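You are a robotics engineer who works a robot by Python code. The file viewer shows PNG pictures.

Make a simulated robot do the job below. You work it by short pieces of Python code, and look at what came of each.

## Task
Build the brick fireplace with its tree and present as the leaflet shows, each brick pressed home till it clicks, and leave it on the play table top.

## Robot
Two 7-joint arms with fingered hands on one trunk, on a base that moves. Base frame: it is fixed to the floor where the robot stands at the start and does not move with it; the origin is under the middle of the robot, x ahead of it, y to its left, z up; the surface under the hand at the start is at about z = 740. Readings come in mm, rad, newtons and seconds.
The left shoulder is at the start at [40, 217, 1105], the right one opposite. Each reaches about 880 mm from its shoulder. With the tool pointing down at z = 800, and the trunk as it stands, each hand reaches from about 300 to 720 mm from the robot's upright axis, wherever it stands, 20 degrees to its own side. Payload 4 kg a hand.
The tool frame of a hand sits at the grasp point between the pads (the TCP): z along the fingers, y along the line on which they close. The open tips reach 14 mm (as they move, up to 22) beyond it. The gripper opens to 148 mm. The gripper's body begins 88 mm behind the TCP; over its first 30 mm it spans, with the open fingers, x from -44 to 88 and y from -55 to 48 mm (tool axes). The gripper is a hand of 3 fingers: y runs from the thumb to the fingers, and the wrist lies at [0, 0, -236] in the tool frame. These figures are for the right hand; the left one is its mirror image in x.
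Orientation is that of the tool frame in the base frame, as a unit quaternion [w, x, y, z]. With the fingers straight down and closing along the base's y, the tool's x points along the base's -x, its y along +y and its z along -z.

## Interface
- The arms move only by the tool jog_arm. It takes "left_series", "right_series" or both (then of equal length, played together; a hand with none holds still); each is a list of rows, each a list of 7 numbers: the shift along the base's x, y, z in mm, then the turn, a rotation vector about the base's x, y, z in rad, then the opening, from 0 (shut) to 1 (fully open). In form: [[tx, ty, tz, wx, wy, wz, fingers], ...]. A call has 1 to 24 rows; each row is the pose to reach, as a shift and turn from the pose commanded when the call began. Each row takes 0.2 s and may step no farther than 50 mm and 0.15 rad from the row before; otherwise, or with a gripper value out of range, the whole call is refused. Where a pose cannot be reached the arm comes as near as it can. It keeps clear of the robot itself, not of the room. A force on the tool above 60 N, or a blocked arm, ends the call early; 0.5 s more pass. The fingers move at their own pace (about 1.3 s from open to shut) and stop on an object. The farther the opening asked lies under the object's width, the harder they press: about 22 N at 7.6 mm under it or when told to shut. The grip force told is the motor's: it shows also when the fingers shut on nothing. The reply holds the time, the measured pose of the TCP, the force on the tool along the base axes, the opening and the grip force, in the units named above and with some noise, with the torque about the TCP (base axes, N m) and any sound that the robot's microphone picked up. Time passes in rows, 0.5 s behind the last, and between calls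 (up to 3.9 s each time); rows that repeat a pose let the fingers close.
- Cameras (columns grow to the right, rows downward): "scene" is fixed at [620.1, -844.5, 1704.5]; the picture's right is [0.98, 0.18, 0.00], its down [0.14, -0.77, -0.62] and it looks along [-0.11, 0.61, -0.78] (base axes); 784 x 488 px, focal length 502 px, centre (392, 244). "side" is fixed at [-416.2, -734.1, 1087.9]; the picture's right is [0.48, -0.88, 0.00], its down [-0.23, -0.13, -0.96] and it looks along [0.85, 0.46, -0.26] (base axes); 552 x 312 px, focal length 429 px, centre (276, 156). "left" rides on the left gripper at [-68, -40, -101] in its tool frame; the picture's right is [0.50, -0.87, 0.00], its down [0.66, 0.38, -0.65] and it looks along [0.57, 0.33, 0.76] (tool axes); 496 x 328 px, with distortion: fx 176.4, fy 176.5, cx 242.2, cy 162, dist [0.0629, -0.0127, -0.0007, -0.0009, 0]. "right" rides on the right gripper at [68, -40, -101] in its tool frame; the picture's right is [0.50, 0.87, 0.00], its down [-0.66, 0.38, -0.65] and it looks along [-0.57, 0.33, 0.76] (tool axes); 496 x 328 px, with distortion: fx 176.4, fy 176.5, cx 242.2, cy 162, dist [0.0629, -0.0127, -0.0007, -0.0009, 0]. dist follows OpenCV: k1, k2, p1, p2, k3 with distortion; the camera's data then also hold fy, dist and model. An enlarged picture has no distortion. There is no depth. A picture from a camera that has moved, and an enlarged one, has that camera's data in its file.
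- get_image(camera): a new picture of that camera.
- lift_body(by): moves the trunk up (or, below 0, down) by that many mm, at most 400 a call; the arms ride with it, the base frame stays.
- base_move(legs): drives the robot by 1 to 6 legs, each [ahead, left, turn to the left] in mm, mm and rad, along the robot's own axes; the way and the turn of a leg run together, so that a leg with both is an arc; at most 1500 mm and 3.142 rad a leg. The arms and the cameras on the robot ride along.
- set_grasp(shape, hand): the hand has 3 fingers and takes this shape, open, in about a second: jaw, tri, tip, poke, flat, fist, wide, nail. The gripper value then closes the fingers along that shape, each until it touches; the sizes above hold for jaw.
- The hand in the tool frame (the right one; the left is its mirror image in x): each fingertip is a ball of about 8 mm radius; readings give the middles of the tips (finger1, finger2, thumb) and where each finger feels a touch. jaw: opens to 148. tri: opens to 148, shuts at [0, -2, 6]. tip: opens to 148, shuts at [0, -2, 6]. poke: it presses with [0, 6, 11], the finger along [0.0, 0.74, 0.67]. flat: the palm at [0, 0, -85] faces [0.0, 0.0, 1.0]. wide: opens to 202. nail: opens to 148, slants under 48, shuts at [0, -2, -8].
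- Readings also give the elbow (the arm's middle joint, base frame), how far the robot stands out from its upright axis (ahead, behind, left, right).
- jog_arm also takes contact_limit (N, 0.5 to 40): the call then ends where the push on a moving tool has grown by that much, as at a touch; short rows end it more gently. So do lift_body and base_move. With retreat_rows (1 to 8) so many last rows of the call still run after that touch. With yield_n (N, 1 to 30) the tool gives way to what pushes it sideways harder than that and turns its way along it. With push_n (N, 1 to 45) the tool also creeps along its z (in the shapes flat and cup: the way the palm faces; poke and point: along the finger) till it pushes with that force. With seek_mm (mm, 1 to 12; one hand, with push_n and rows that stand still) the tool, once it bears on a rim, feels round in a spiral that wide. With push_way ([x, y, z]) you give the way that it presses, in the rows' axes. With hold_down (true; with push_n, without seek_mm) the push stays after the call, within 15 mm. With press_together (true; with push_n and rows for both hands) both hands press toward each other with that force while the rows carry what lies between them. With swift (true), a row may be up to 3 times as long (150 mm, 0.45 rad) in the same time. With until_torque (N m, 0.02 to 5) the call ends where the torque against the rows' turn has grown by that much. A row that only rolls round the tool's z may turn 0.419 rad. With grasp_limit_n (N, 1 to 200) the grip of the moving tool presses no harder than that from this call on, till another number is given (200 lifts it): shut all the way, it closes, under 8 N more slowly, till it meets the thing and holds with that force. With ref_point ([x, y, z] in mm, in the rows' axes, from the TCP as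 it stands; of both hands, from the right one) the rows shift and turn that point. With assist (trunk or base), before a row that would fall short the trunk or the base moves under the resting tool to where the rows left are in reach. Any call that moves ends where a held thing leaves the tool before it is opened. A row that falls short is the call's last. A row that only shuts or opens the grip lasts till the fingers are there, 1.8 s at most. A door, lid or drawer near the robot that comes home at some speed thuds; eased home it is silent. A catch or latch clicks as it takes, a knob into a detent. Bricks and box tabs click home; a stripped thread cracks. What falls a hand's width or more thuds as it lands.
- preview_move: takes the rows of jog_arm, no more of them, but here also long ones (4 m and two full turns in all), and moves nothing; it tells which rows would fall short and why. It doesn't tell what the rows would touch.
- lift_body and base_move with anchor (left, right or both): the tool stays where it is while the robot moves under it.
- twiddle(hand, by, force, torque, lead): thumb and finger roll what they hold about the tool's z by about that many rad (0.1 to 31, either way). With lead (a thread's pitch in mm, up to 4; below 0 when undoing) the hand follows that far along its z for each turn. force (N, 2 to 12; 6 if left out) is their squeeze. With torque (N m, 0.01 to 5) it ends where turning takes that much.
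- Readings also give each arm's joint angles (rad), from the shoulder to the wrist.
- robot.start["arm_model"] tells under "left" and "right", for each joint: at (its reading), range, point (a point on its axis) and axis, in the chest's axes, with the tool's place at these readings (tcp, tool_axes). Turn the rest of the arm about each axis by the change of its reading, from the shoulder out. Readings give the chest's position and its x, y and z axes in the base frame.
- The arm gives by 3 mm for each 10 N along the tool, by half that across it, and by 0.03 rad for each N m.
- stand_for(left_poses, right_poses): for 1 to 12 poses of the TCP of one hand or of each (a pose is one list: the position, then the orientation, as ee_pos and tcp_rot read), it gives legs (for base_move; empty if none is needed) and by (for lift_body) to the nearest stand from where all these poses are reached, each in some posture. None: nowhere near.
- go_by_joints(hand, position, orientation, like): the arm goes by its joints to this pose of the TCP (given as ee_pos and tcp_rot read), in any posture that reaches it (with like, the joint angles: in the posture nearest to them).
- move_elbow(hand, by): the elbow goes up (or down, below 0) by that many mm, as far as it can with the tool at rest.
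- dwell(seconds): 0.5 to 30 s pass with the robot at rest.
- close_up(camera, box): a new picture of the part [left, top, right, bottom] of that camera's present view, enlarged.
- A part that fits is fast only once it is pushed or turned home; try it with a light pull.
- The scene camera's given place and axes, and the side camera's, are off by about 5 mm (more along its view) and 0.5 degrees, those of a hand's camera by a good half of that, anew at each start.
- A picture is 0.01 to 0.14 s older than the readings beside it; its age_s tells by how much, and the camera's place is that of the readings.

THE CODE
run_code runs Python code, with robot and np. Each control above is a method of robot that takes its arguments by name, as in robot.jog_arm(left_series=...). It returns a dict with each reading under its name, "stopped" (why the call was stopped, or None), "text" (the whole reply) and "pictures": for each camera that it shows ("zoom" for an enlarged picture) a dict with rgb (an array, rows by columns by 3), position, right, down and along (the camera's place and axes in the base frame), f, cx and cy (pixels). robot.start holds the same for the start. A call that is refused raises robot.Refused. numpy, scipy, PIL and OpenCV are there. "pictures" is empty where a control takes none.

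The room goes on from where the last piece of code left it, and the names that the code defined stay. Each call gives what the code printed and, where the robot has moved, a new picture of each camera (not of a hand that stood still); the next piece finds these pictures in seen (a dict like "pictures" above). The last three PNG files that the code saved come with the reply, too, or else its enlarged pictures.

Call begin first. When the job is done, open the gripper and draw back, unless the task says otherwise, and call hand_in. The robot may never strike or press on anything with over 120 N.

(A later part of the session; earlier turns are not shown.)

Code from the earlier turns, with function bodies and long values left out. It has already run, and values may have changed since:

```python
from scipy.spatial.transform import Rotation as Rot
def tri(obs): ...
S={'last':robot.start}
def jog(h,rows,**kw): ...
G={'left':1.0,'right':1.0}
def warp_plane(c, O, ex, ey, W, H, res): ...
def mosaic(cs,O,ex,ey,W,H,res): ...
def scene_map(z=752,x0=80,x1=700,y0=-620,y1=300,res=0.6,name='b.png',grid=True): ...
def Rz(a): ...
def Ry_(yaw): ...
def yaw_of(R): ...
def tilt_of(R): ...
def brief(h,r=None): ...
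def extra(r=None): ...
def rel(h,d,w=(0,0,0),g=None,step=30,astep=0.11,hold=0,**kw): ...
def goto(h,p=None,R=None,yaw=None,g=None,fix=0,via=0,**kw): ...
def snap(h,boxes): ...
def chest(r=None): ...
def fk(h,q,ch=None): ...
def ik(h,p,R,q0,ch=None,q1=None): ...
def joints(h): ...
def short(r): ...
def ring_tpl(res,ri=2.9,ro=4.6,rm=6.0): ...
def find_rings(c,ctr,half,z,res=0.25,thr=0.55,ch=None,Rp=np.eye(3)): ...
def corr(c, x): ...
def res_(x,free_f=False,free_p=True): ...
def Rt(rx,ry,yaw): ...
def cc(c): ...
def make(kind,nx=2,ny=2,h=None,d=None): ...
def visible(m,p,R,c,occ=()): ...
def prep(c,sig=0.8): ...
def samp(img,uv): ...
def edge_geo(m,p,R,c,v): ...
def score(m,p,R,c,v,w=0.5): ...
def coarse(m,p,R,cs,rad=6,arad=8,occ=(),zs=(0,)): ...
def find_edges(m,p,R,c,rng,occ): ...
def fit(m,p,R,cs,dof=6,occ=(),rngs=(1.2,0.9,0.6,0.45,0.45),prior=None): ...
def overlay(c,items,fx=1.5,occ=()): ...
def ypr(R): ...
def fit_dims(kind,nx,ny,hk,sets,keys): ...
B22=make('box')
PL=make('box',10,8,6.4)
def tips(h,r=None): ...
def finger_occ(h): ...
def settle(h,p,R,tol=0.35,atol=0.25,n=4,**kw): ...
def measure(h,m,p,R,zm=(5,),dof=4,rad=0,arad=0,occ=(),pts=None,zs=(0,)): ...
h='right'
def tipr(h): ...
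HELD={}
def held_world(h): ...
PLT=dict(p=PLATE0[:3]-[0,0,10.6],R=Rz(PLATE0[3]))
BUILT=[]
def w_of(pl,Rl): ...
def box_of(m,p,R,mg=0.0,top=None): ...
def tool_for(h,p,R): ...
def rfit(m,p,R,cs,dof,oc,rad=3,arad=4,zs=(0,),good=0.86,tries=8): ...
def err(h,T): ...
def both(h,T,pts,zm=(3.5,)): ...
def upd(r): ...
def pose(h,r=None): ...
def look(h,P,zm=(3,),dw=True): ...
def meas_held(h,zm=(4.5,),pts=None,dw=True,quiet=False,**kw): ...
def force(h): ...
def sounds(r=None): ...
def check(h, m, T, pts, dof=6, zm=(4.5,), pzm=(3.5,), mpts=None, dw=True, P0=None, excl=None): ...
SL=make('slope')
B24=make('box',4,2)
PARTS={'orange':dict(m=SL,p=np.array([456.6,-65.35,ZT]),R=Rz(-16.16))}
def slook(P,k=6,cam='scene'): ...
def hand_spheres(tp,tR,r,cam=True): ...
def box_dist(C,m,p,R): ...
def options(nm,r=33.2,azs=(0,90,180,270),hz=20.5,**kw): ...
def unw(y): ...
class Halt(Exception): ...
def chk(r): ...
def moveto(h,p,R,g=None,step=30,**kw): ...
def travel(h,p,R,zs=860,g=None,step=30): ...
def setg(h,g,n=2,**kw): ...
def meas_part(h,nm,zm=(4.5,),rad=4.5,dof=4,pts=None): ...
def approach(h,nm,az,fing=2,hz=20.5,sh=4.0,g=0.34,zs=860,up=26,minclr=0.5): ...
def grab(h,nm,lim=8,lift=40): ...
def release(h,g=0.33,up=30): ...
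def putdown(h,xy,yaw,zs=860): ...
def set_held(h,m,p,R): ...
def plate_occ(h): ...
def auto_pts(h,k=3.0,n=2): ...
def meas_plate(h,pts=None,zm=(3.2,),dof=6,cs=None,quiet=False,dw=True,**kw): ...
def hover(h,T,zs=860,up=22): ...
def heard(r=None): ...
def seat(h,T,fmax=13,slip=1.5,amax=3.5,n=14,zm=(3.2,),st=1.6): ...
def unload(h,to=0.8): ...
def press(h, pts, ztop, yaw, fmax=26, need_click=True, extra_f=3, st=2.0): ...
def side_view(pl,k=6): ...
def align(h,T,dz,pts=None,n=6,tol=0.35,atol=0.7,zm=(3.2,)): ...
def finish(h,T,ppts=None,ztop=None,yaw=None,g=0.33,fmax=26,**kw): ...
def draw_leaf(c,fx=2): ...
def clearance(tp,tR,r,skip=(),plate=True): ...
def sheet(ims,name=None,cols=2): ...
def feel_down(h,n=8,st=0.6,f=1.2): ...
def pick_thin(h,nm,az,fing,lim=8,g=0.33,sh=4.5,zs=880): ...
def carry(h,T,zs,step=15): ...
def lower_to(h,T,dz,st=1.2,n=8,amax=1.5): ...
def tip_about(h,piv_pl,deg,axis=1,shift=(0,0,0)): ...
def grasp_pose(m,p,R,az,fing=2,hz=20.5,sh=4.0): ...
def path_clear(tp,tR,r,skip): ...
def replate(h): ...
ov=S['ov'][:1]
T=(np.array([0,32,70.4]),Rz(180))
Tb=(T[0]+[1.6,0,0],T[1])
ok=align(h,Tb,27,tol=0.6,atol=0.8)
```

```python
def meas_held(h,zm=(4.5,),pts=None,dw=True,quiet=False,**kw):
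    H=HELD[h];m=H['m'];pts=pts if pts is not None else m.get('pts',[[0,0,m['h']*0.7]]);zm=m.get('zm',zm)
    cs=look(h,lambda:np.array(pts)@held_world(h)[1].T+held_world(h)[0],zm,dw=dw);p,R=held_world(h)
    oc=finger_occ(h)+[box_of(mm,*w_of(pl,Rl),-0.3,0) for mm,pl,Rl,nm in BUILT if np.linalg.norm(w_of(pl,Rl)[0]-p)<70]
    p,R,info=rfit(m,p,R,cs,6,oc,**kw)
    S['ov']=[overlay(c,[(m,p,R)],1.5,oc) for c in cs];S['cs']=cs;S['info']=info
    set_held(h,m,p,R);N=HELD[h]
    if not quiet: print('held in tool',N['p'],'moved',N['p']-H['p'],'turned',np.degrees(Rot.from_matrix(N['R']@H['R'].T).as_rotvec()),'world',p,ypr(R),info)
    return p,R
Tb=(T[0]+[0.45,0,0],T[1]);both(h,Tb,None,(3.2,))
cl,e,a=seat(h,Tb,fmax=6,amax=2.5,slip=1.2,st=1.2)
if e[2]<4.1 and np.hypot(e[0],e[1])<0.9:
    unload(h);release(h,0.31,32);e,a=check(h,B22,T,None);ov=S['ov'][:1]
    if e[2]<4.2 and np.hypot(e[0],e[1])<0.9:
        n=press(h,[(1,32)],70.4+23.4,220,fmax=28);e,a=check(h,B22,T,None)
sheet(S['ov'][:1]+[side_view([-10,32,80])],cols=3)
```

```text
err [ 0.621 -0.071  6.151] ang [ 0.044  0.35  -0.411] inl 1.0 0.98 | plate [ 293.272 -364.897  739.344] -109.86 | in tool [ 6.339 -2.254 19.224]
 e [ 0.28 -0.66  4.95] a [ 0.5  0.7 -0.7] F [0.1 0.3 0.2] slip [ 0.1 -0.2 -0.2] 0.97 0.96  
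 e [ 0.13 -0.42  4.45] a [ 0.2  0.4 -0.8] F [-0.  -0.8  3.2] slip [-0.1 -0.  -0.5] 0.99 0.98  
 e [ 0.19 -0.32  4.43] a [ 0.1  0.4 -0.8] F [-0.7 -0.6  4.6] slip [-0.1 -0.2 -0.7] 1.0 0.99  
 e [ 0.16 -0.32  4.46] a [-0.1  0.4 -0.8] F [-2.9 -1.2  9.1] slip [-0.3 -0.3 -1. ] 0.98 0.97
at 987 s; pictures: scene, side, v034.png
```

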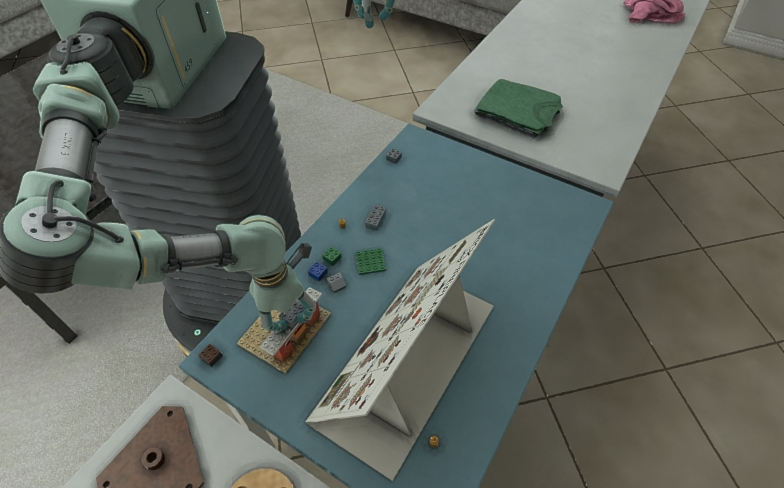

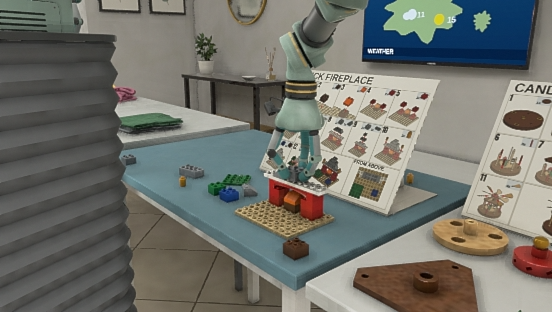

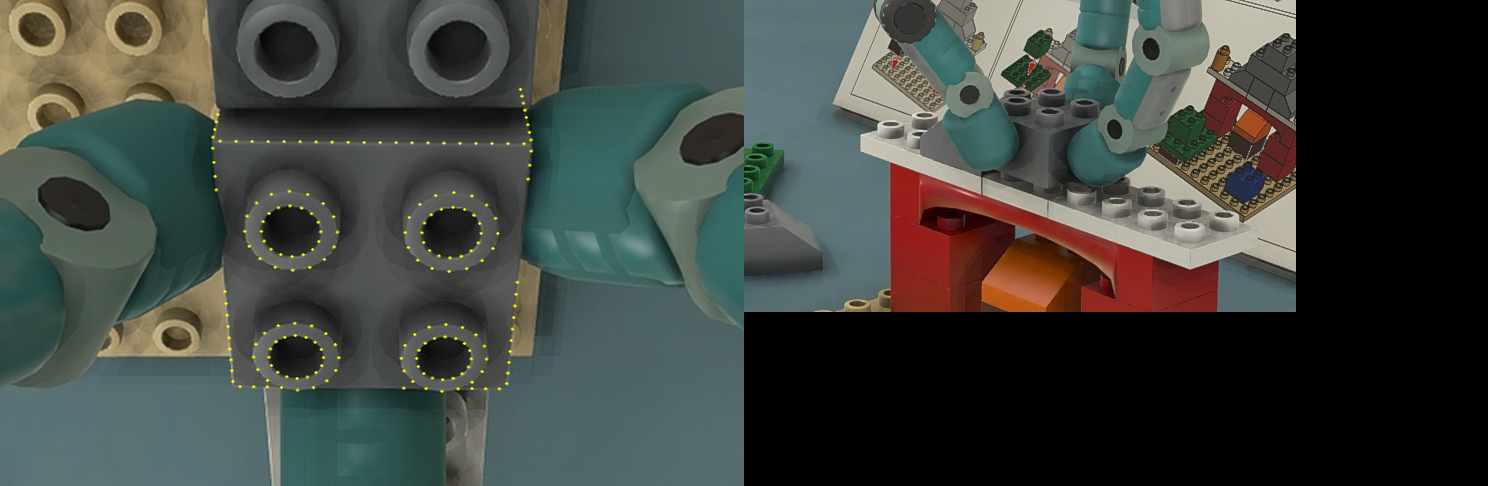

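```python
unload(h);rel(h,[0,0,1.5],hold=1)
Tb=(T[0]+[0.0,0,0],T[1]);ok=align(h,Tb,6.0,tol=0.3,atol=0.5,n=7);print(ok)
cl,e,a=seat(h,Tb,fmax=5,amax=2.5,slip=1.2,st=1.2)
if e[2]<4.1 and np.hypot(e[0],e[1])<0.9:
    unload(h);release(h,0.31,32);e,a=check(h,B22,T,None);ov=S['ov'][:1]
    if e[2]<4.2 and np.hypot(e[0],e[1])<0.9:
        n=press(h,[(1,32)],70.4+23.4,220,fmax=28);e,a=check(h,B22,T,None)
sheet(S['ov'][:1]+[side_view([-10,32,80])],cols=3)
```

```text
unloaded [-0.38  0.5  -0.19]
err [-0.481 -0.053  6.447] ang [-0.498  1.012 -0.072] inl 0.97 0.99 | plate [ 290.651 -364.226  739.691] -109.91 | in tool [ 6.611 -2.79  18.986]
err [ 0.229 -0.054  6.35 ] ang [ 0.094 -0.116 -0.005] inl 0.99 1.0 | plate [ 290.6   -364.935  740.65 ] -109.86 | in tool [ 6.579 -2.715 19.046]
True
 e [0.29 0.31 4.45] a [ 0.  -0.   0.1] F [ 0.1 -0.2  1. ] slip [0.1 0.  0. ] 0.98 0.98  
 e [-0.39  0.14  3.88] a [ 0.1 -0.3  0.1] F [ 0.2 -0.4  0.7] slip [ 0.   0.1 -0. ] 0.97 0.99  
 e [-0.36  0.09  3.68] a [ 0.2 -0.5  0.1] F [ 0.2 -0.1  2.5] slip [ 0.   0.  -0.2] 0.99 0.98  
 e [-0.48  0.1   3.54] a [0.3 0.3 0. ] F [1.3 0.9 3.8] slip [ 0.3 -0.1 -0.5] 0.97 0.98  
 e [-0.39  0.09  3.36] a [ 0.5  0.3 -0.1] F [0.6 0.2 6.1] slip [ 0.3 -0.1 -0.8] 0.99 0.99  
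unloaded [-0.11 -0.35  0.28]
released 47.8 [-0.11 -0.46  0.21] None
placed err [-0.261  0.299  3.296] ang [ 1.042 -0.078  0.12 ] inl 0.97 0.99 | plate [ 290.07  -364.755  739.701] -110.15
press (1, 32) [np.float64(5.8), np.float64(8.8), np.float64(10.0), np.float64(13.0), 'click', np.float64(16.3)] lat [-1.2 -2. ] z 1.0 w 0.0
placed err [-0.164  0.368 -0.168] ang [0.339 0.084 0.149] inl 0.98 0.95 | plate [ 289.315 -364.172  739.307] -110.07
at 1017 s; pictures: scene, right, side, v035.png
```

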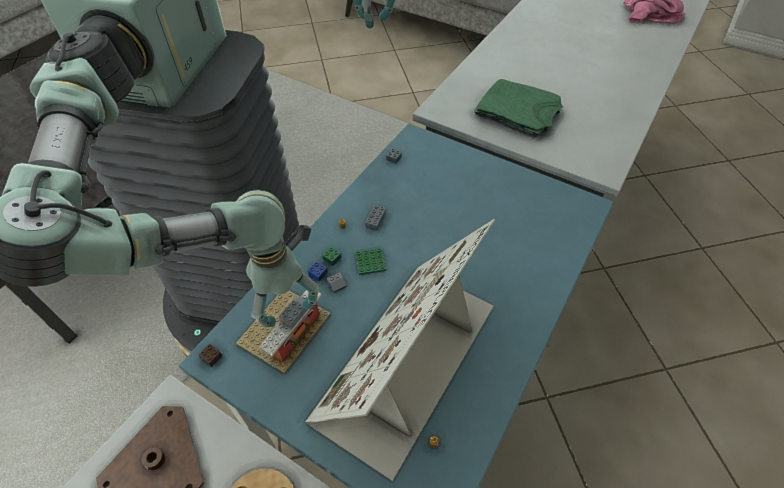

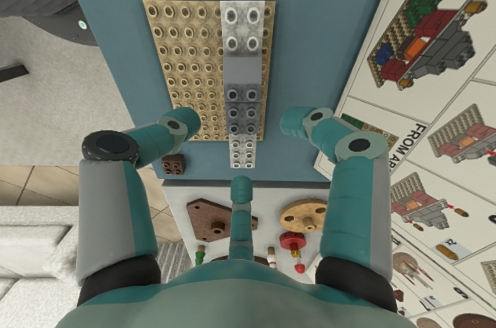

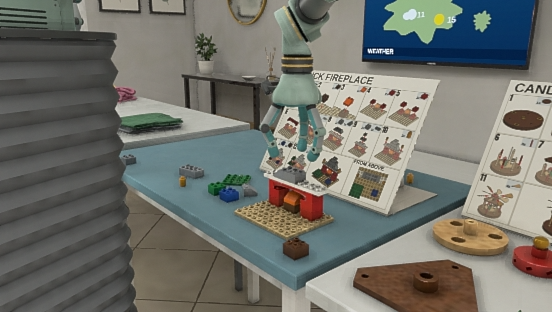

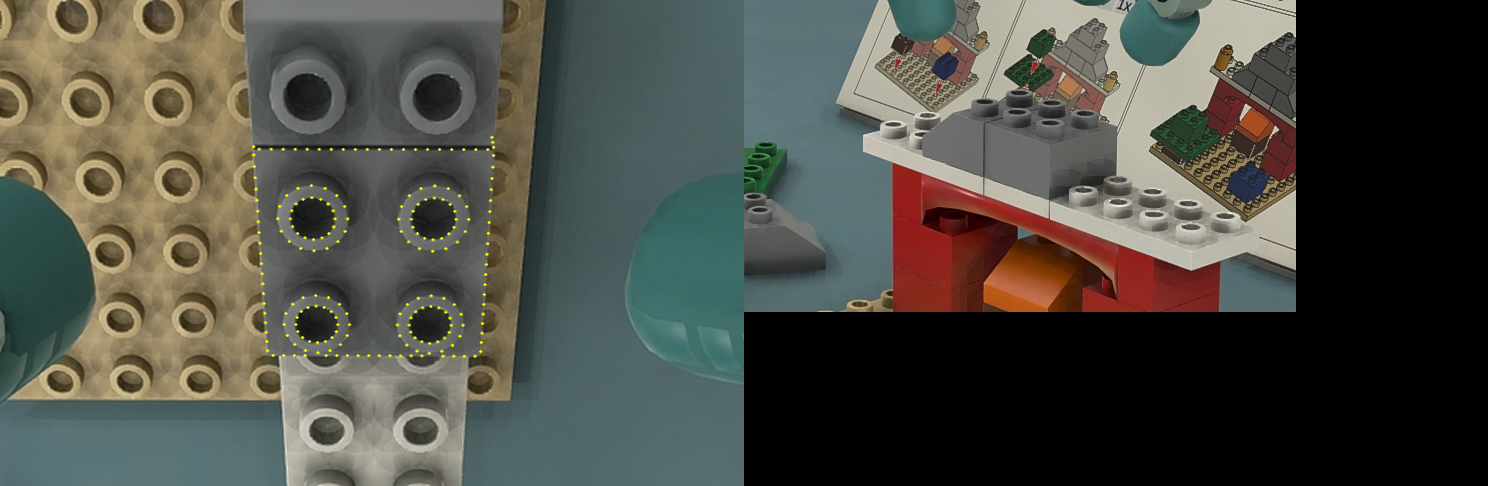

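```python
BUILT.append((B22,T[0],T[1],'grey_b'))
q=PARTS['slope_a'];tp,tR=grasp_pose(SL,q['p'],q['R'],270,0,17.3,4.5);print(path_clear(tp,tR,32.4,('slope_a',)))
pick_thin(h,'slope_a',270,0,lim=8,zs=890)
```

```text
[(4.8, 'blue'), (17.0, 'green44'), (40.4, 'white24a')]
slope_a [ 372.351 -233.486  739.566] [41.25  0.    0.  ] moved [ 0.312 -1.208 -0.234] {'inl': 0.89, 'mad': 0.05, 'n': 210}
clearance [(6.1, 'blue'), (16.9, 'green44')] yaw 41
slope_a [ 371.045 -233.658  740.421] [41.242  0.     0.   ] moved [-1.306 -0.171  0.855] {'inl': 0.89, 'mad': 0.057, 'n': 216}
slope_a [ 372.578 -233.077  739.679] [41.314  0.     0.   ] moved [ 1.533  0.581 -0.742] {'inl': 0.87, 'mad': 0.06, 'n': 215}
slope_a [ 371.011 -233.313  739.614] [41.302  0.     0.   ] moved [-1.567 -0.236 -0.065] {'inl': 0.87, 'mad': 0.061, 'n': 216}
at grasp, off by [-0.158 -0.244  0.212] F [ 0.11 -0.31  0.12]
  on table F [-0.23  0.18  2.8 ] [[28.4, 13.0, 15.1], [-28.7, 12.9, 14.2], None]
slope_a [ 372.115 -232.349  739.089] [41.223  0.     0.   ] moved [ 1.104  0.964 -0.525] {'inl': 0.86, 'mad': 0.057, 'n': 214}
right p=[ 376.4 -239.3  754.8] yaw=41.22 tilt=0.26 F=[-0.3, -0.8, 2.0] T=[-0.03, -0.03, 0.01] w=22.0 gf=0.1 stop=None | right_touch: [None, None, [0.1, -11.1, 15.0]]
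  tips r [27.412 27.327  9.901] az [ 29.745 147.706 -89.421] z [6.5 4.9 6.2]
held in tool [-0.506 16.649 15.62 ] moved [-0.489 10.89  -0.352] turned [-0.427 -0.224 -0.465] world [ 365.013 -224.297  740.528] [41.691  0.059 -0.39 ] {'inl': 0.93, 'mad': 0.045, 'n': 156}
right p=[ 376.9 -236.2  765.4] yaw=41.22 tilt=0.36 F=[-0.2, -0.5, 0.4] T=[0.0, -0.04, -0.01] w=19.0 gf=8.2 stop=None | right_touch: [[16.2, 11.3, 5.3], [-16.5, 10.7, 5.0], [-0.4, 0.9, 7.6]]
held in tool [-0.349 16.978 14.372] moved [ 0.157  0.329 -1.247] turned [-6.408 -0.104 -0.198] world [ 366.234 -223.239  750.189] [41.873  4.127 -5.323] {'inl': 0.97, 'mad': 0.035, 'n': 159}
held in tool [-0.297 16.862 14.55 ] moved [ 0.052 -0.116  0.177] turned [ 0.198  0.378 -0.031] world [ 366.263 -223.359  749.91 ] [41.887  4.285 -4.924] {'inl': 0.95, 'mad': 0.039, 'n': 156}
held in tool [-0.384 16.932 14.565] moved [-0.087  0.069  0.015] turned [0.093 0.011 0.183] world [ 366.277 -223.248  749.896] [41.701  4.222 -4.861] {'inl': 0.96, 'mad': 0.033, 'n': 159}
  tips r [24.885 24.816  4.342] az [ 28.831 148.68  -97.943] z [5.  4.6 4.9]
right p=[ 376.7 -236.2  765.2] yaw=41.22 tilt=0.41 F=[-0.7, 0.2, 0.0] T=[0.01, 0.02, -0.01] w=19.2 gf=8.0 stop=None | right_touch: [[16.2, 11.1, 4.5], [-15.7, 12.1, 4.8], [0.0, 1.3, 8.5]]
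at 1047 s; pictures: scene, right, side, v036.png
```

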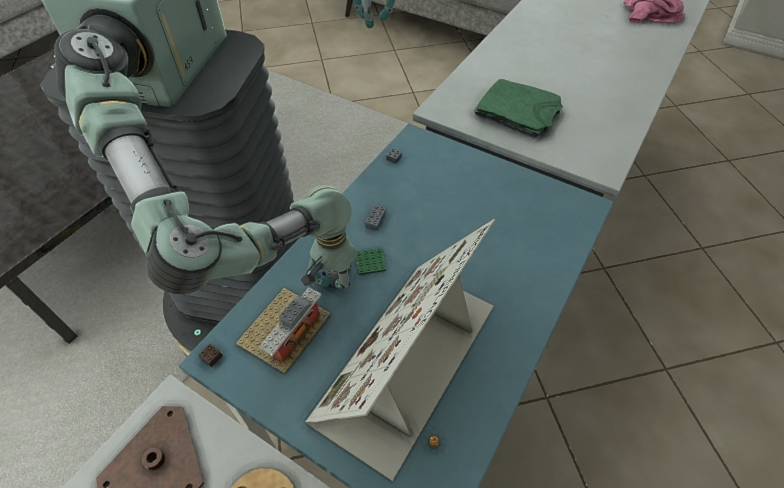

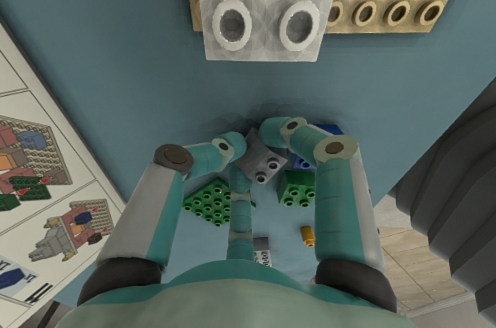

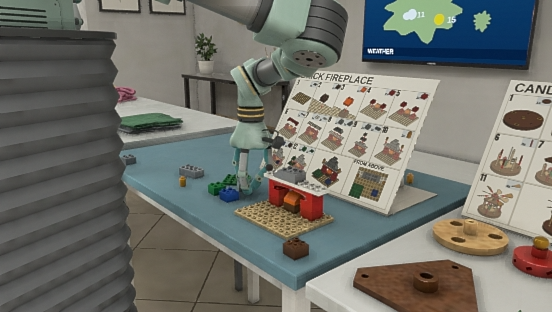

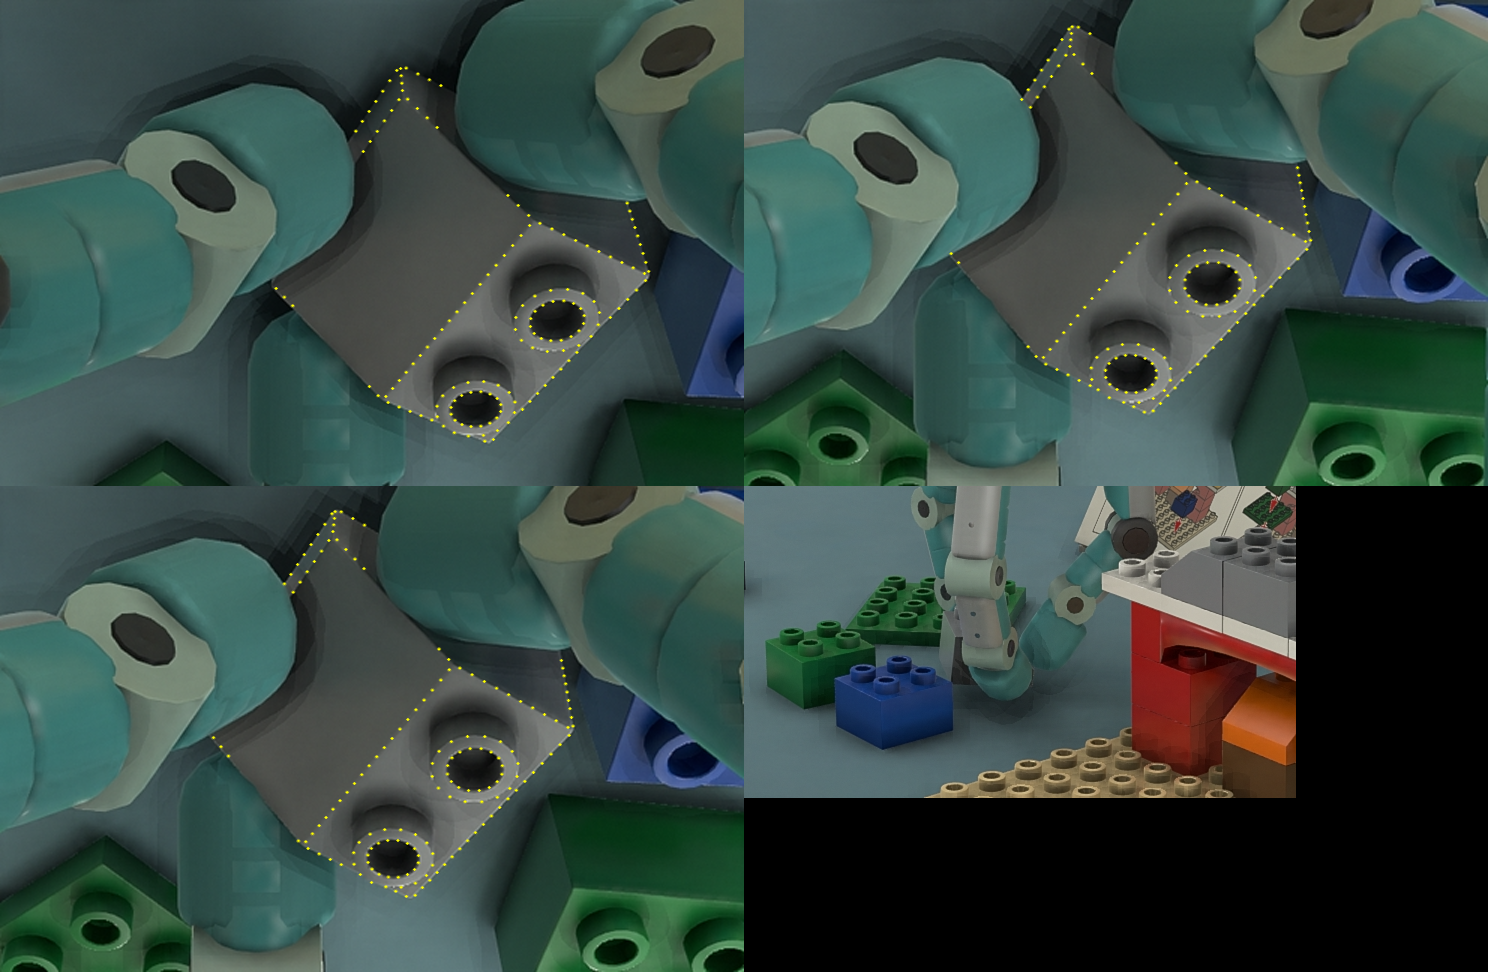

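```python
T=(np.array([32,32,70.4]),Rz(90));Tb=(T[0]+[1.8,0,0],T[1])
carry(h,Tb,885,step=20)
ok=align(h,Tb,27,tol=0.6,atol=0.8);print(ok);ov=S['ov'][:1]
if ok: e,a=lower_to(h,Tb,7,st=4,n=10,amax=2)
sheet(ov+S['ov'][:1]+[side_view([20,32,80])],cols=3)
```

```text
yaw -21 [(1.9, 'white24b'), (8.7, 'arch')]
  q [1.166, 1.36, -1.452, 2.049, -2.372, 1.742, 2.112] elbow [67.6, -553.9, 1187.3] chest [-49.0, 14.1, 1227.0]
err [ 2.662 -0.004 59.605] ang [ 0.247  0.085 -0.165] inl 0.94 0.99 | plate [ 289.788 -364.025  739.716] -110.07 | in tool [-0.782 17.076 14.9  ]
err [-1.044 -0.932 27.844] ang [-0.108  0.433 -0.118] inl 0.95 0.99 | plate [ 290.928 -364.524  739.1  ] -110.02 | in tool [-0.46  16.995 14.643]
err [-0.858 -0.203 27.515] ang [-0.147  0.428 -0.132] inl 0.93 0.99 | plate [ 289.738 -363.605  739.306] -110.03 | in tool [-0.435 16.985 14.617]
err [-0.11  -0.471 27.162] ang [-0.262  0.535 -0.122] inl 0.94 0.99 | plate [ 290.44  -365.125  740.345] -110.05 | in tool [-0.33  16.968 14.535]
True
err [ 0.305  0.436 23.401] ang [-0.144  0.461 -0.107] inl 0.96 0.99 | plate [ 290.189 -363.839  740.373] -110.04 | in tool [-0.407 16.989 14.568]
err [ 0.103 -0.195 19.004] ang [-0.206  0.593 -0.032] inl 0.95 0.99 | plate [ 290.192 -364.801  739.237] -110.03 | in tool [-0.37  16.997 14.53 ]
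err [-0.613  0.039 15.214] ang [-0.239  0.61  -0.004] inl 0.96 0.99 | plate [ 290.238 -364.221  740.398] -110.05 | in tool [-0.357 17.001 14.512]
err [ 0.014 -0.177 10.897] ang [-0.222  0.703  0.076] inl 0.97 0.99 | plate [ 289.843 -364.778  739.891] -110.09 | in tool [-0.34  17.014 14.478]
err [-0.147  0.172  6.22 ] ang [-0.248  0.782  0.153] inl 0.97 0.99 | plate [ 291.989 -364.402  740.229] -110.12 | in tool [-0.357 17.048 14.484]
at 1063 s; pictures: scene, right, side, v037.png
```

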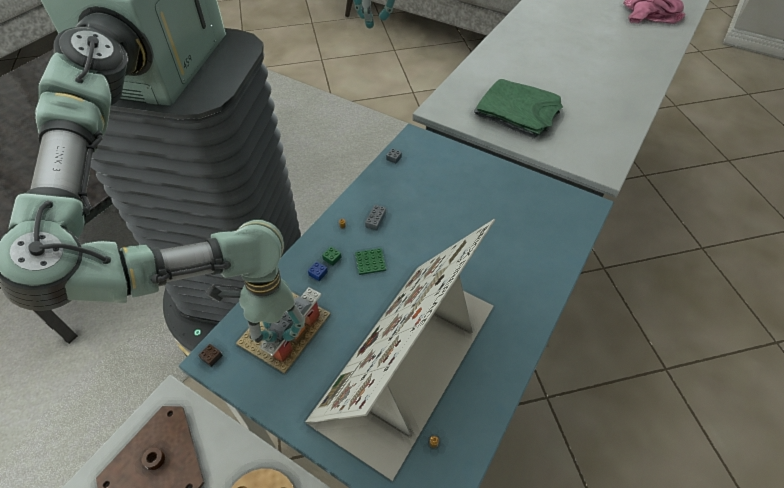

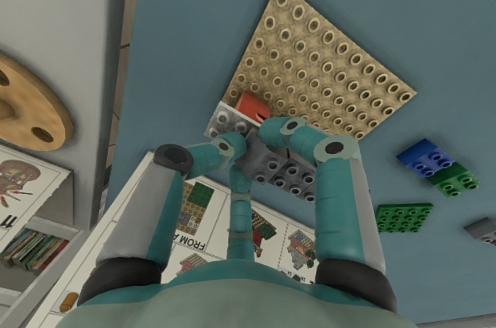

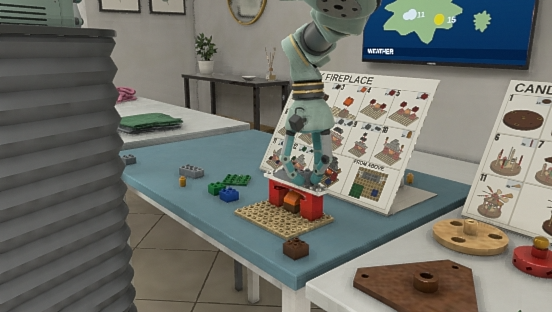

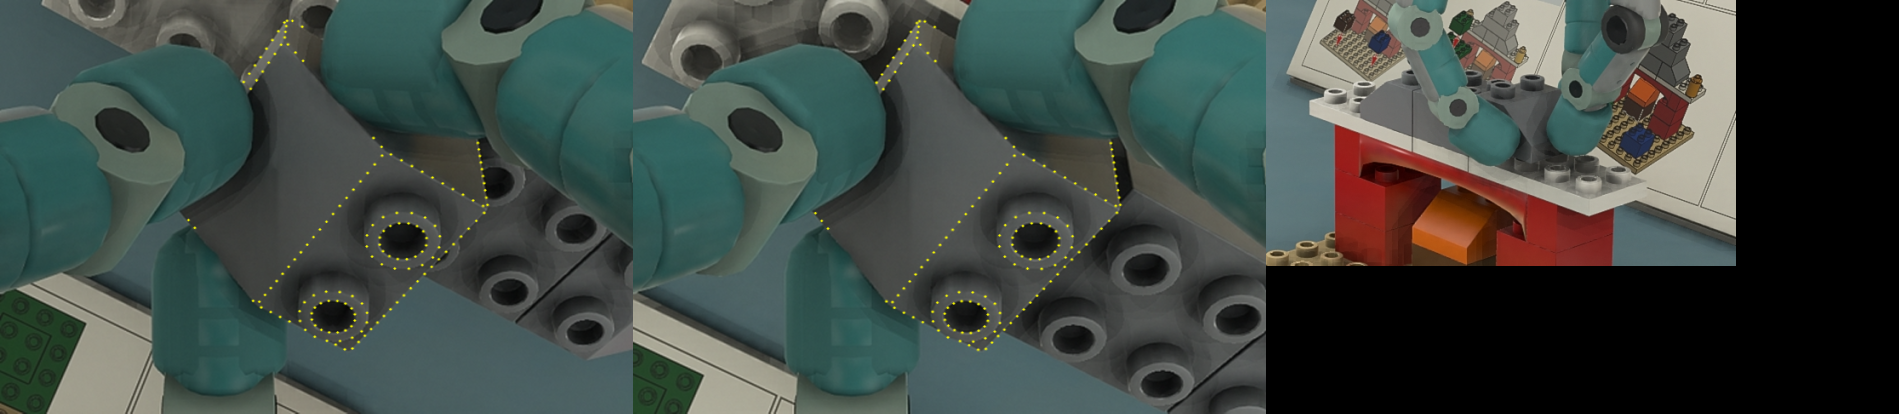

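```python
Tb=(T[0]+[0.15,0,0],T[1]);ok=align(h,Tb,6.0,tol=0.3,atol=1.0,n=7);print(ok)
cl,e,a=seat(h,Tb,fmax=4.5,amax=2.5,slip=1.2,st=1.2);print(S['last'].get('right_touch'))
if e[2]<4.0 and np.hypot(e[0],e[1])<0.7:
    unload(h,0.3);release(h,0.29,32);e,a=check(h,SL,T,None)
sheet(S['ov'][:1]+[side_view([20,32,80])],cols=3)
```

```text
err [1.535 0.159 6.279] ang [-0.258  0.742  0.125] inl 0.97 0.99 | plate [ 291.912 -364.359  740.181] -110.11 | in tool [-0.355 17.045 14.489]
err [ 0.312 -0.009  7.138] ang [ 0.115 -0.016  0.141] inl 0.96 0.99 | plate [ 290.293 -364.046  740.656] -110.02 | in tool [-0.354 17.048 14.482]
err [0.411 0.136 6.429] ang [0.071 0.016 0.142] inl 0.96 0.99 | plate [ 290.15  -363.751  738.694] -109.98 | in tool [-0.347 17.049 14.476]
err [ 0.3   -0.457  5.08 ] ang [0.102 0.046 0.145] inl 0.96 0.99 | plate [ 289.949 -363.25   738.535] -110.01 | in tool [-0.357 17.064 14.478]
err [-0.388 -0.18   5.73 ] ang [ 0.221 -0.052  0.083] inl 0.97 0.99 | plate [ 290.643 -364.579  739.92 ] -110.03 | in tool [-0.432 17.058 14.537]
err [ 0.262 -0.356  6.472] ang [0.09  0.037 0.13 ] inl 0.96 0.99 | plate [ 289.509 -364.405  739.697] -110.1 | in tool [-0.335 17.045 14.462]
err [0.556 0.334 6.139] ang [0.132 0.043 0.131] inl 0.96 0.99 | plate [ 289.321 -364.85   739.646] -109.97 | in tool [-0.354 17.054 14.476]
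err [-0.39   0.081  5.418] ang [0.131 0.021 0.112] inl 0.97 0.99 | plate [ 291.057 -364.906  739.993] -110.03 | in tool [-0.373 17.052 14.492]
True
 e [ 0.33 -0.08  5.08] a [0.1 0.  0.1] F [-0.1 -0.4 -0.3] slip [ 0.  0. -0.] 0.96 0.99  
 e [-0.3   0.01  3.88] a [0.1 0.1 0.2] F [-0.3  0.4  0.2] slip [ 0.  -0.  -0.1] 0.95 0.99  
 e [-0.28  0.    3.62] a [-0.1  0.8  0.1] F [-0.9 -0.1  1.5] slip [ 0.3 -0.  -0.6] 0.98 0.98  
 e [-0.24  0.06  3.54] a [-0.2  1.1  0.1] F [-0.2  0.2  2.5] slip [ 0.2  0.  -0.8] 0.97 0.99  
 e [-0.25  0.03  3.25] a [-0.1  2.4  0.1] F [-0.7 -0.1  6. ] slip [ 0.2 -0.2 -1.4] 0.98 0.99  
[[16.2, 10.7, 4.3], [-15.4, 11.6, 4.1], [0.8, 0.3, 8.2]]
unloaded [-0.18  0.09 -0.24]
released 43.8 [ 0.05 -0.19  0.07] None
placed err [-0.092  0.212  3.071] ang [ 0.325  2.196 -0.057] inl 0.93 0.99 | plate [ 290.1   -363.534  739.545] -109.94
at 1082 s; pictures: scene, right, side, v038.png
```

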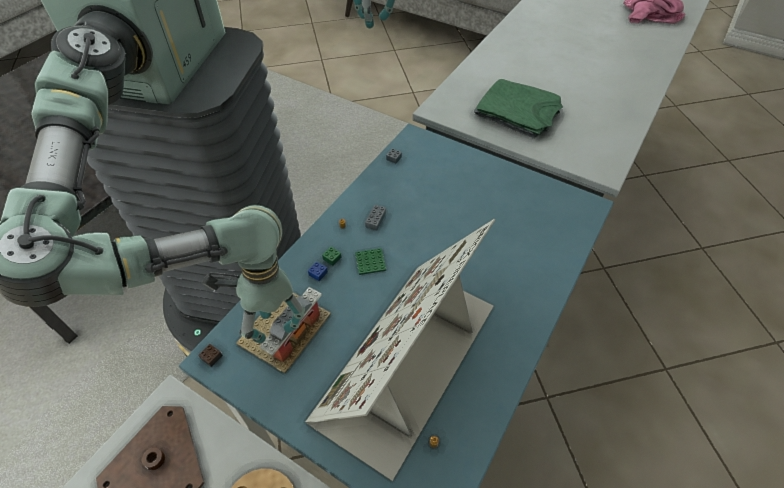

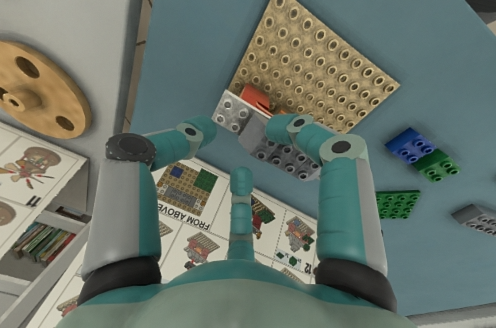

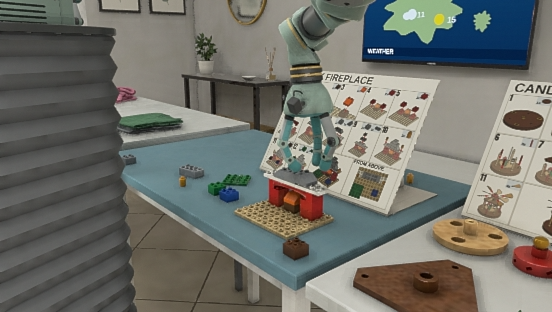

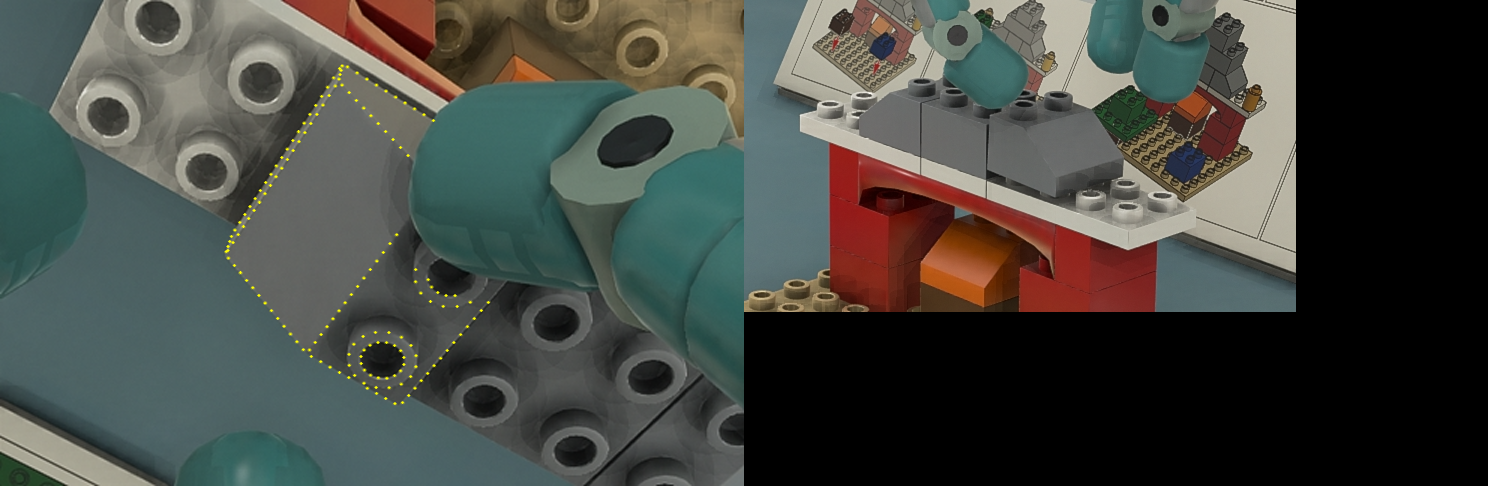

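```python
def press(h,pts,ztop,yaw,fmax=26,extra_f=3,st=2.0,zmin=-5.5,reopen=0.45):
    clicks=0
    def at(xy,dz): return w_of([xy[0],xy[1],ztop+14+dz],np.eye(3))[0]
    p0,R0=pose(h);pz=at(pts[0],28)
    if p0[2]<pz[2]-2: chk(rel(h,[0,0,pz[2]-p0[2]],step=10))
    moveto(h,pz,Ry_(yaw),step=15)
    if G[h]!=0:
        setg(h,0,3,grasp_limit_n=200)
        for i in range(4):
            if S['last'][h+'_grip_width']<1.5: break
            upd(robot.dwell(seconds=0.5))
    for xy in pts:
        chk(goto(h,at(xy,13),R=Ry_(yaw),step=8))
        for i in range(4):
            meas_plate(h,quiet=True);d=at(xy,11)-pose(h)[0]
            if np.abs(d[:2]).max()<0.6: break
            chk(rel(h,d*(0.7 if np.abs(d).max()<2 else 1),step=4,hold=1))
        rel(h,d+[0,0,-4],step=2,hold=1);log=[];cl=False;Fc=None
        for i in range(22):
            r=rel(h,[0,0,-st],hold=2);F=force(h);z=pose(h)[0][2]-at(xy,0)[2];log.append('%.1f'%F[2])
            if heard(r): log.append(heard(r))
            if heard(r) and 'click' in str(heard(r)):
                if not cl: Fc=F[2]
                cl=True;clicks+=1
            if r['stopped'] or F[2]>fmax or (cl and F[2]>Fc+extra_f) or np.hypot(F[0],F[1])>9 or z<zmin: break
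        print('press',xy,' '.join(log),'lat',F[:2].round(1),'z',round(z,1),'w',r[h+'_grip_width'])
        r=rel(h,[0,0,max(F[2],0)/2.2+12],step=3)
        if heard(r): print('  heard on lift',heard(r))
    chk(rel(h,[0,0,18],step=9))
    if reopen: setg(h,reopen,2)
    return clicks
n=press(h,[(37,32)],70.4+19.2+1,40,fmax=28);e,a=check(h,SL,T,None)
sheet(S['ov'][:1]+[side_view([10,32,80])],cols=3)
```

```text
press (37, 32) 1.4 3.8 5.6 9.4 10.5 14.0 16.1 19.6 19.7 click 23.4 lat [-1.6 -2. ] z -2.2 w 0.0
placed err [-0.632  0.26  -0.696] ang [ 0.195  0.334 -0.043] inl 0.87 0.94 | plate [ 291.388 -361.029  739.651] -109.99
at 1104 s; pictures: scene, right, side, v039.png
```

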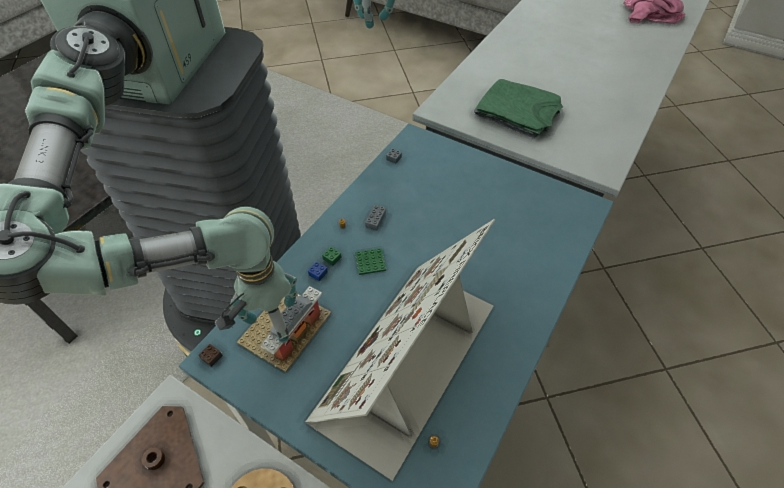

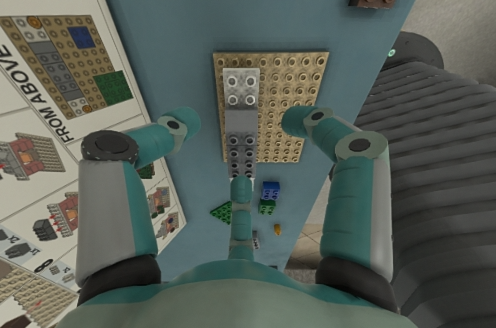

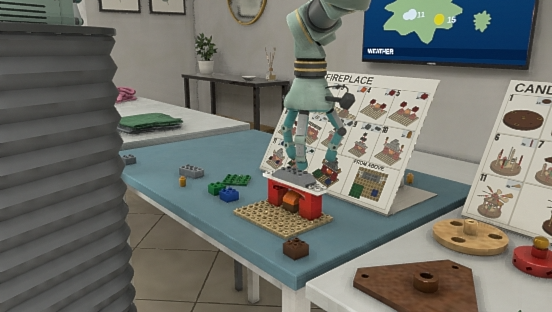

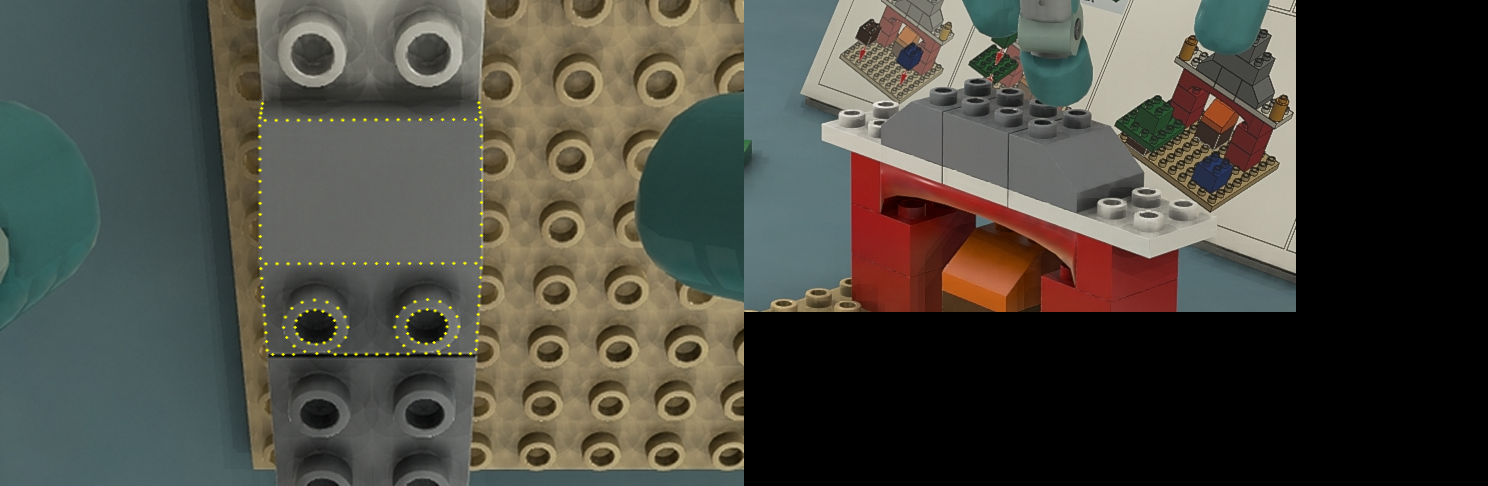

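```python
BUILT.append((SL,T[0],T[1],'slope_a'))
B24['zm']=(3.2,);B24['pts']=[[0,0,15]]
approach(h,'grey24',180,fing=2,sh=4.5,g=0.34,zs=900);grab(h,'grey24',lim=12);ov=S['ov'][:1]
T=(np.array([0,32,89.6]),Rz(0))
carry(h,T,900,step=25)
ok=align(h,T,7,tol=0.3,atol=0.5,n=8);print(ok)
if ok:
    cl,e,a=seat(h,T,fmax=4.5,amax=1.5,slip=1.2,st=1.2)
sheet(ov+S['ov'][:1]+[side_view([0,32,90])],cols=3)
```

```text
grey24 [417.987 -25.054 740.428] [-99.855   0.      0.   ] moved [-0.784 -1.03   0.628] {'inl': 0.97, 'mad': 0.055, 'n': 384}
clearance [(34.5, 'candle_a'), (74.7, 'green44')] yaw 50
grey24 [417.355 -24.935 739.599] [-99.805   0.      0.   ] moved [-0.632  0.119 -0.83 ] {'inl': 0.99, 'mad': 0.042, 'n': 374}
grey24 [418.262 -25.689 739.795] [-99.808   0.      0.   ] moved [ 0.906 -0.753  0.197] {'inl': 0.98, 'mad': 0.054, 'n': 373}
at grasp, off by [-0.359  0.368  0.212] F [ 0.29  0.07 -0.23]
right p=[422.1  -5.9 759.1] yaw=50.31 tilt=0.34 F=[0.9, -0.3, 0.2] T=[-0.01, -0.02, 0.02] w=26.2 gf=6.6 stop=None | right_touch: [[19.2, 7.8, 5.9], [0.3, -0.4, 5.0], [3.4, -20.5, 6.2]]
  tips r [26.051  6.201 25.803] az [ 30.7   142.206 -89.112] z [6.2 4.7 5.5]
held in tool [15.69  -8.686 19.184] moved [-1.906  1.067 -1.187] turned [-0.439 -0.631  2.738] world [418.787 -23.47  741.059] [-102.557   -0.098   -0.733] {'inl': 0.75, 'mad': 0.039, 'n': 271}
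held in tool [14.666 -8.246 20.076] moved [-1.024  0.441  0.892] turned [-1.325 -2.722 -0.197] world [419.095 -22.366 779.38 ] [-102.357   -0.814   -3.69 ] {'inl': 0.73, 'mad': 0.048, 'n': 251}
grip 27.0 11.7
yaw 43 [(8.2, 'grey_b'), (9.4, 'slope_b')]
  q [1.347, 1.218, -1.6, 2.093, -2.334, 1.751, 1.189] elbow [121.8, -531.3, 1190.9] chest [-48.3, 14.5, 1227.7]
err [ 1.195  0.934 51.342] ang [-0.125 -1.103  0.151] inl 0.77 0.92 | plate [ 289.468 -359.911  739.359] -109.84 | in tool [15.126 -8.633 19.86 ]
err [-0.898 -1.1    9.259] ang [ 0.188 -0.003  0.095] inl 0.74 0.96 | plate [ 290.437 -360.597  739.444] -109.81 | in tool [15.156 -8.783 19.833]
err [ 0.52  -0.022  6.768] ang [-0.543 -0.612 -1.311] inl 0.75 0.95 | plate [ 290.669 -361.475  740.199] -109.74 | in tool [15.116 -8.459 19.56 ]
err [0.656 0.13  6.63 ] ang [-0.052  0.028  0.628] inl 0.73 0.96 | plate [ 291.933 -361.875  740.355] -109.84 | in tool [15.066 -8.551 19.656]
err [-0.107  0.039  7.404] ang [-0.199 -0.011  0.133] inl 0.73 0.97 | plate [ 291.626 -361.563  738.86 ] -109.79 | in tool [15.099 -8.521 19.647]
True
 e [-0.13 -0.64  5.1 ] a [ 0.5 -0.4  1.3] F [-0.  -0.8  0.1] slip [ 0.2 -0.1 -0.2] 0.76 0.97  
 e [0.21 0.15 3.85] a [ 0.7 -0.3  0.6] F [0.  0.8 1. ] slip [ 0.1 -0.1 -0.3] 0.73 0.97  
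 e [0.28 0.13 3.58] a [ 0.9 -1.   0.4] F [ 0.9 -0.4  2.5] slip [ 0.3 -0.3 -0.6] 0.73 0.97  
 e [0.39 0.19 3.54] a [ 0.7 -1.   0.2] F [0.4 0.5 3. ] slip [ 0.3 -0.2 -0.7] 0.75 0.98  
 e [0.35 0.09 3.26] a [ 0.6 -1.9  0.2] F [-0.4  0.7  5.6] slip [ 0.7 -0.2 -1.2] 0.74 0.97
at 1141 s; pictures: scene, right, side, v040.png
```

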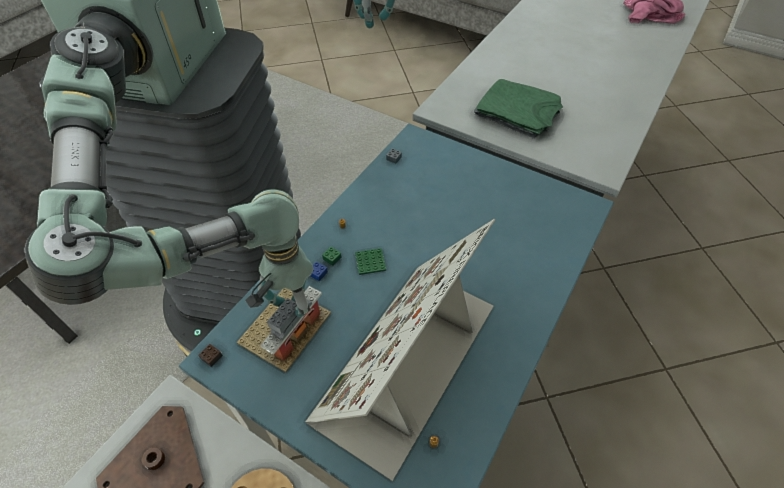

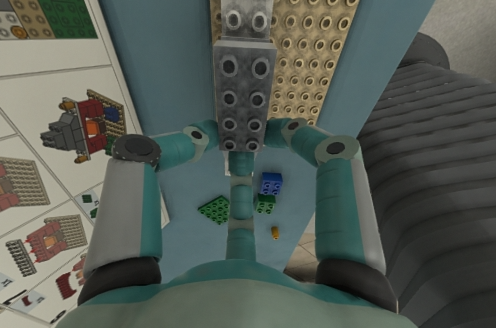

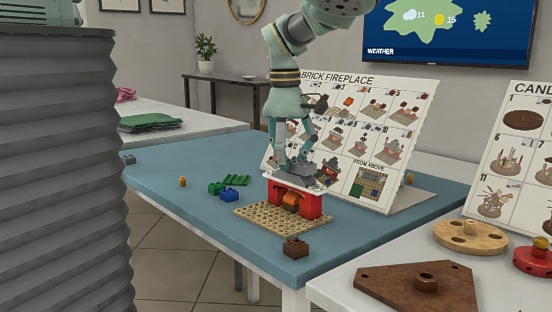

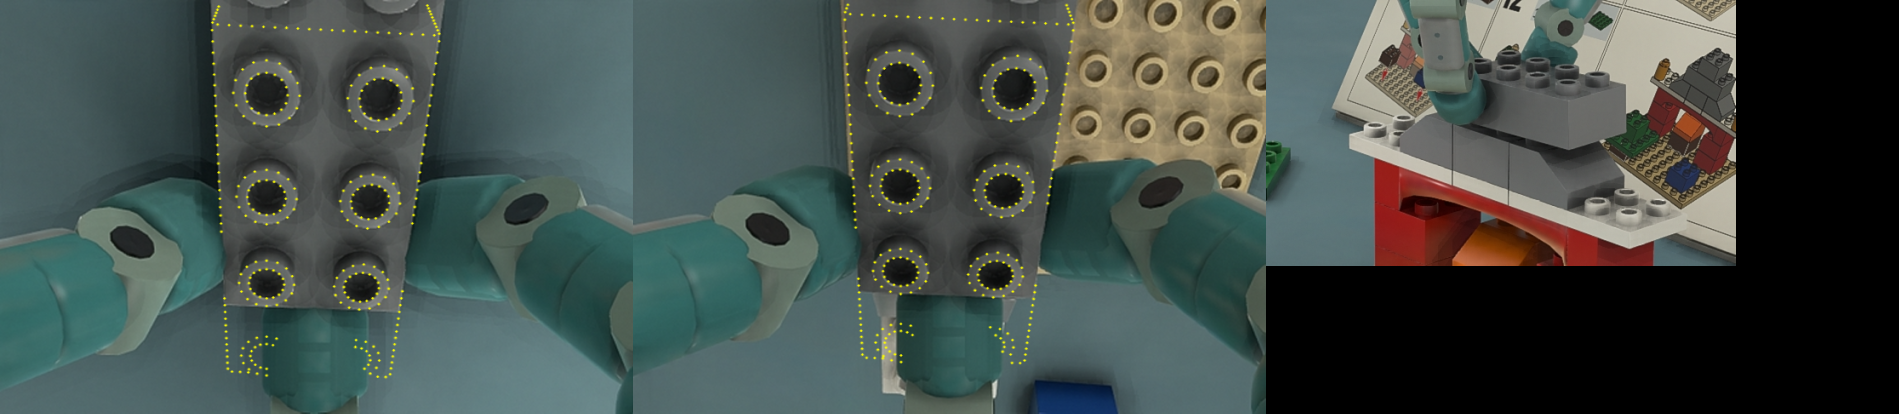

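```python
HELD[h]['p']=HELD[h]['p']+HELD[h]['R']@[16,0,0]
unload(h);e,a=both(h,T,None,(3.2,))
for i in range(6):
    rel(h,[0,0,1.2],hold=1);e,a=both(h,T,None,(3.2,));F=force(h);print('   F',F,ypr(PLT['R']))
    if e[2]>6 or F[2]<-2.0: break
sheet(S['ov'][:1]+[side_view([0,32,50],4)],cols=3)
```

```text
unloaded [ 0.03 -0.18 -0.84]
err [16.337  0.124  3.862] ang [ 0.928 -2.065  0.134] inl 0.96 0.98 | plate [ 290.605 -361.236  740.925] -108.68 | in tool [ 29.86  -16.497  19.064]
err [16.267  0.056  4.056] ang [ 0.965 -1.966  0.092] inl 0.96 0.99 | plate [ 290.105 -360.852  740.882] -108.43 | in tool [ 29.786 -16.531  19.189]
   F [ 0.23  0.16 -1.15] [-108.426    0.063   -0.24 ]
err [17.379 -0.083  3.801] ang [ 0.932 -1.143 -0.081] inl 0.93 0.97 | plate [ 292.222 -360.975  741.038] -108.17 | in tool [ 29.6   -16.449  19.567]
   F [-0.12 -0.04 -1.38] [-108.17    0.      0.  ]
err [18.411 -0.326  3.694] ang [ 1.136 -0.365 -0.288] inl 0.98 0.89 | plate [ 291.887 -358.672  741.078] -108.6 | in tool [ 29.434 -16.169  19.931]
   F [ 0.09 -0.05 -1.34] [-108.598    0.       0.   ]
err [17.693 -1.016  4.888] ang [ 1.629 -0.853 -0.203] inl 0.97 0.94 | plate [ 293.652 -360.941  741.294] -108.52 | in tool [ 29.61  -16.367  20.016]
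   F [ 0.03 -0.05 -1.4 ] [-108.517    0.       0.   ]
err [18.302 -1.062  4.602] ang [ 1.563 -0.551 -0.246] inl 0.97 0.88 | plate [ 292.35  -360.703  742.797] -108.28 | in tool [ 29.564 -16.393  20.036]
   F [-0.05  0.48 -1.82] [-108.282    0.       0.   ]
err [16.809  0.386 11.156] ang [ 1.428 -1.08   0.655] inl 0.97 0.99 | plate [ 291.314 -361.409  740.103] -109.08 | in tool [ 29.815 -16.462  19.559]
   F [-0.08 -0.27  0.03] [-109.078    0.131    0.035]
at 1151 s; pictures: scene, right, side, v041.png
```

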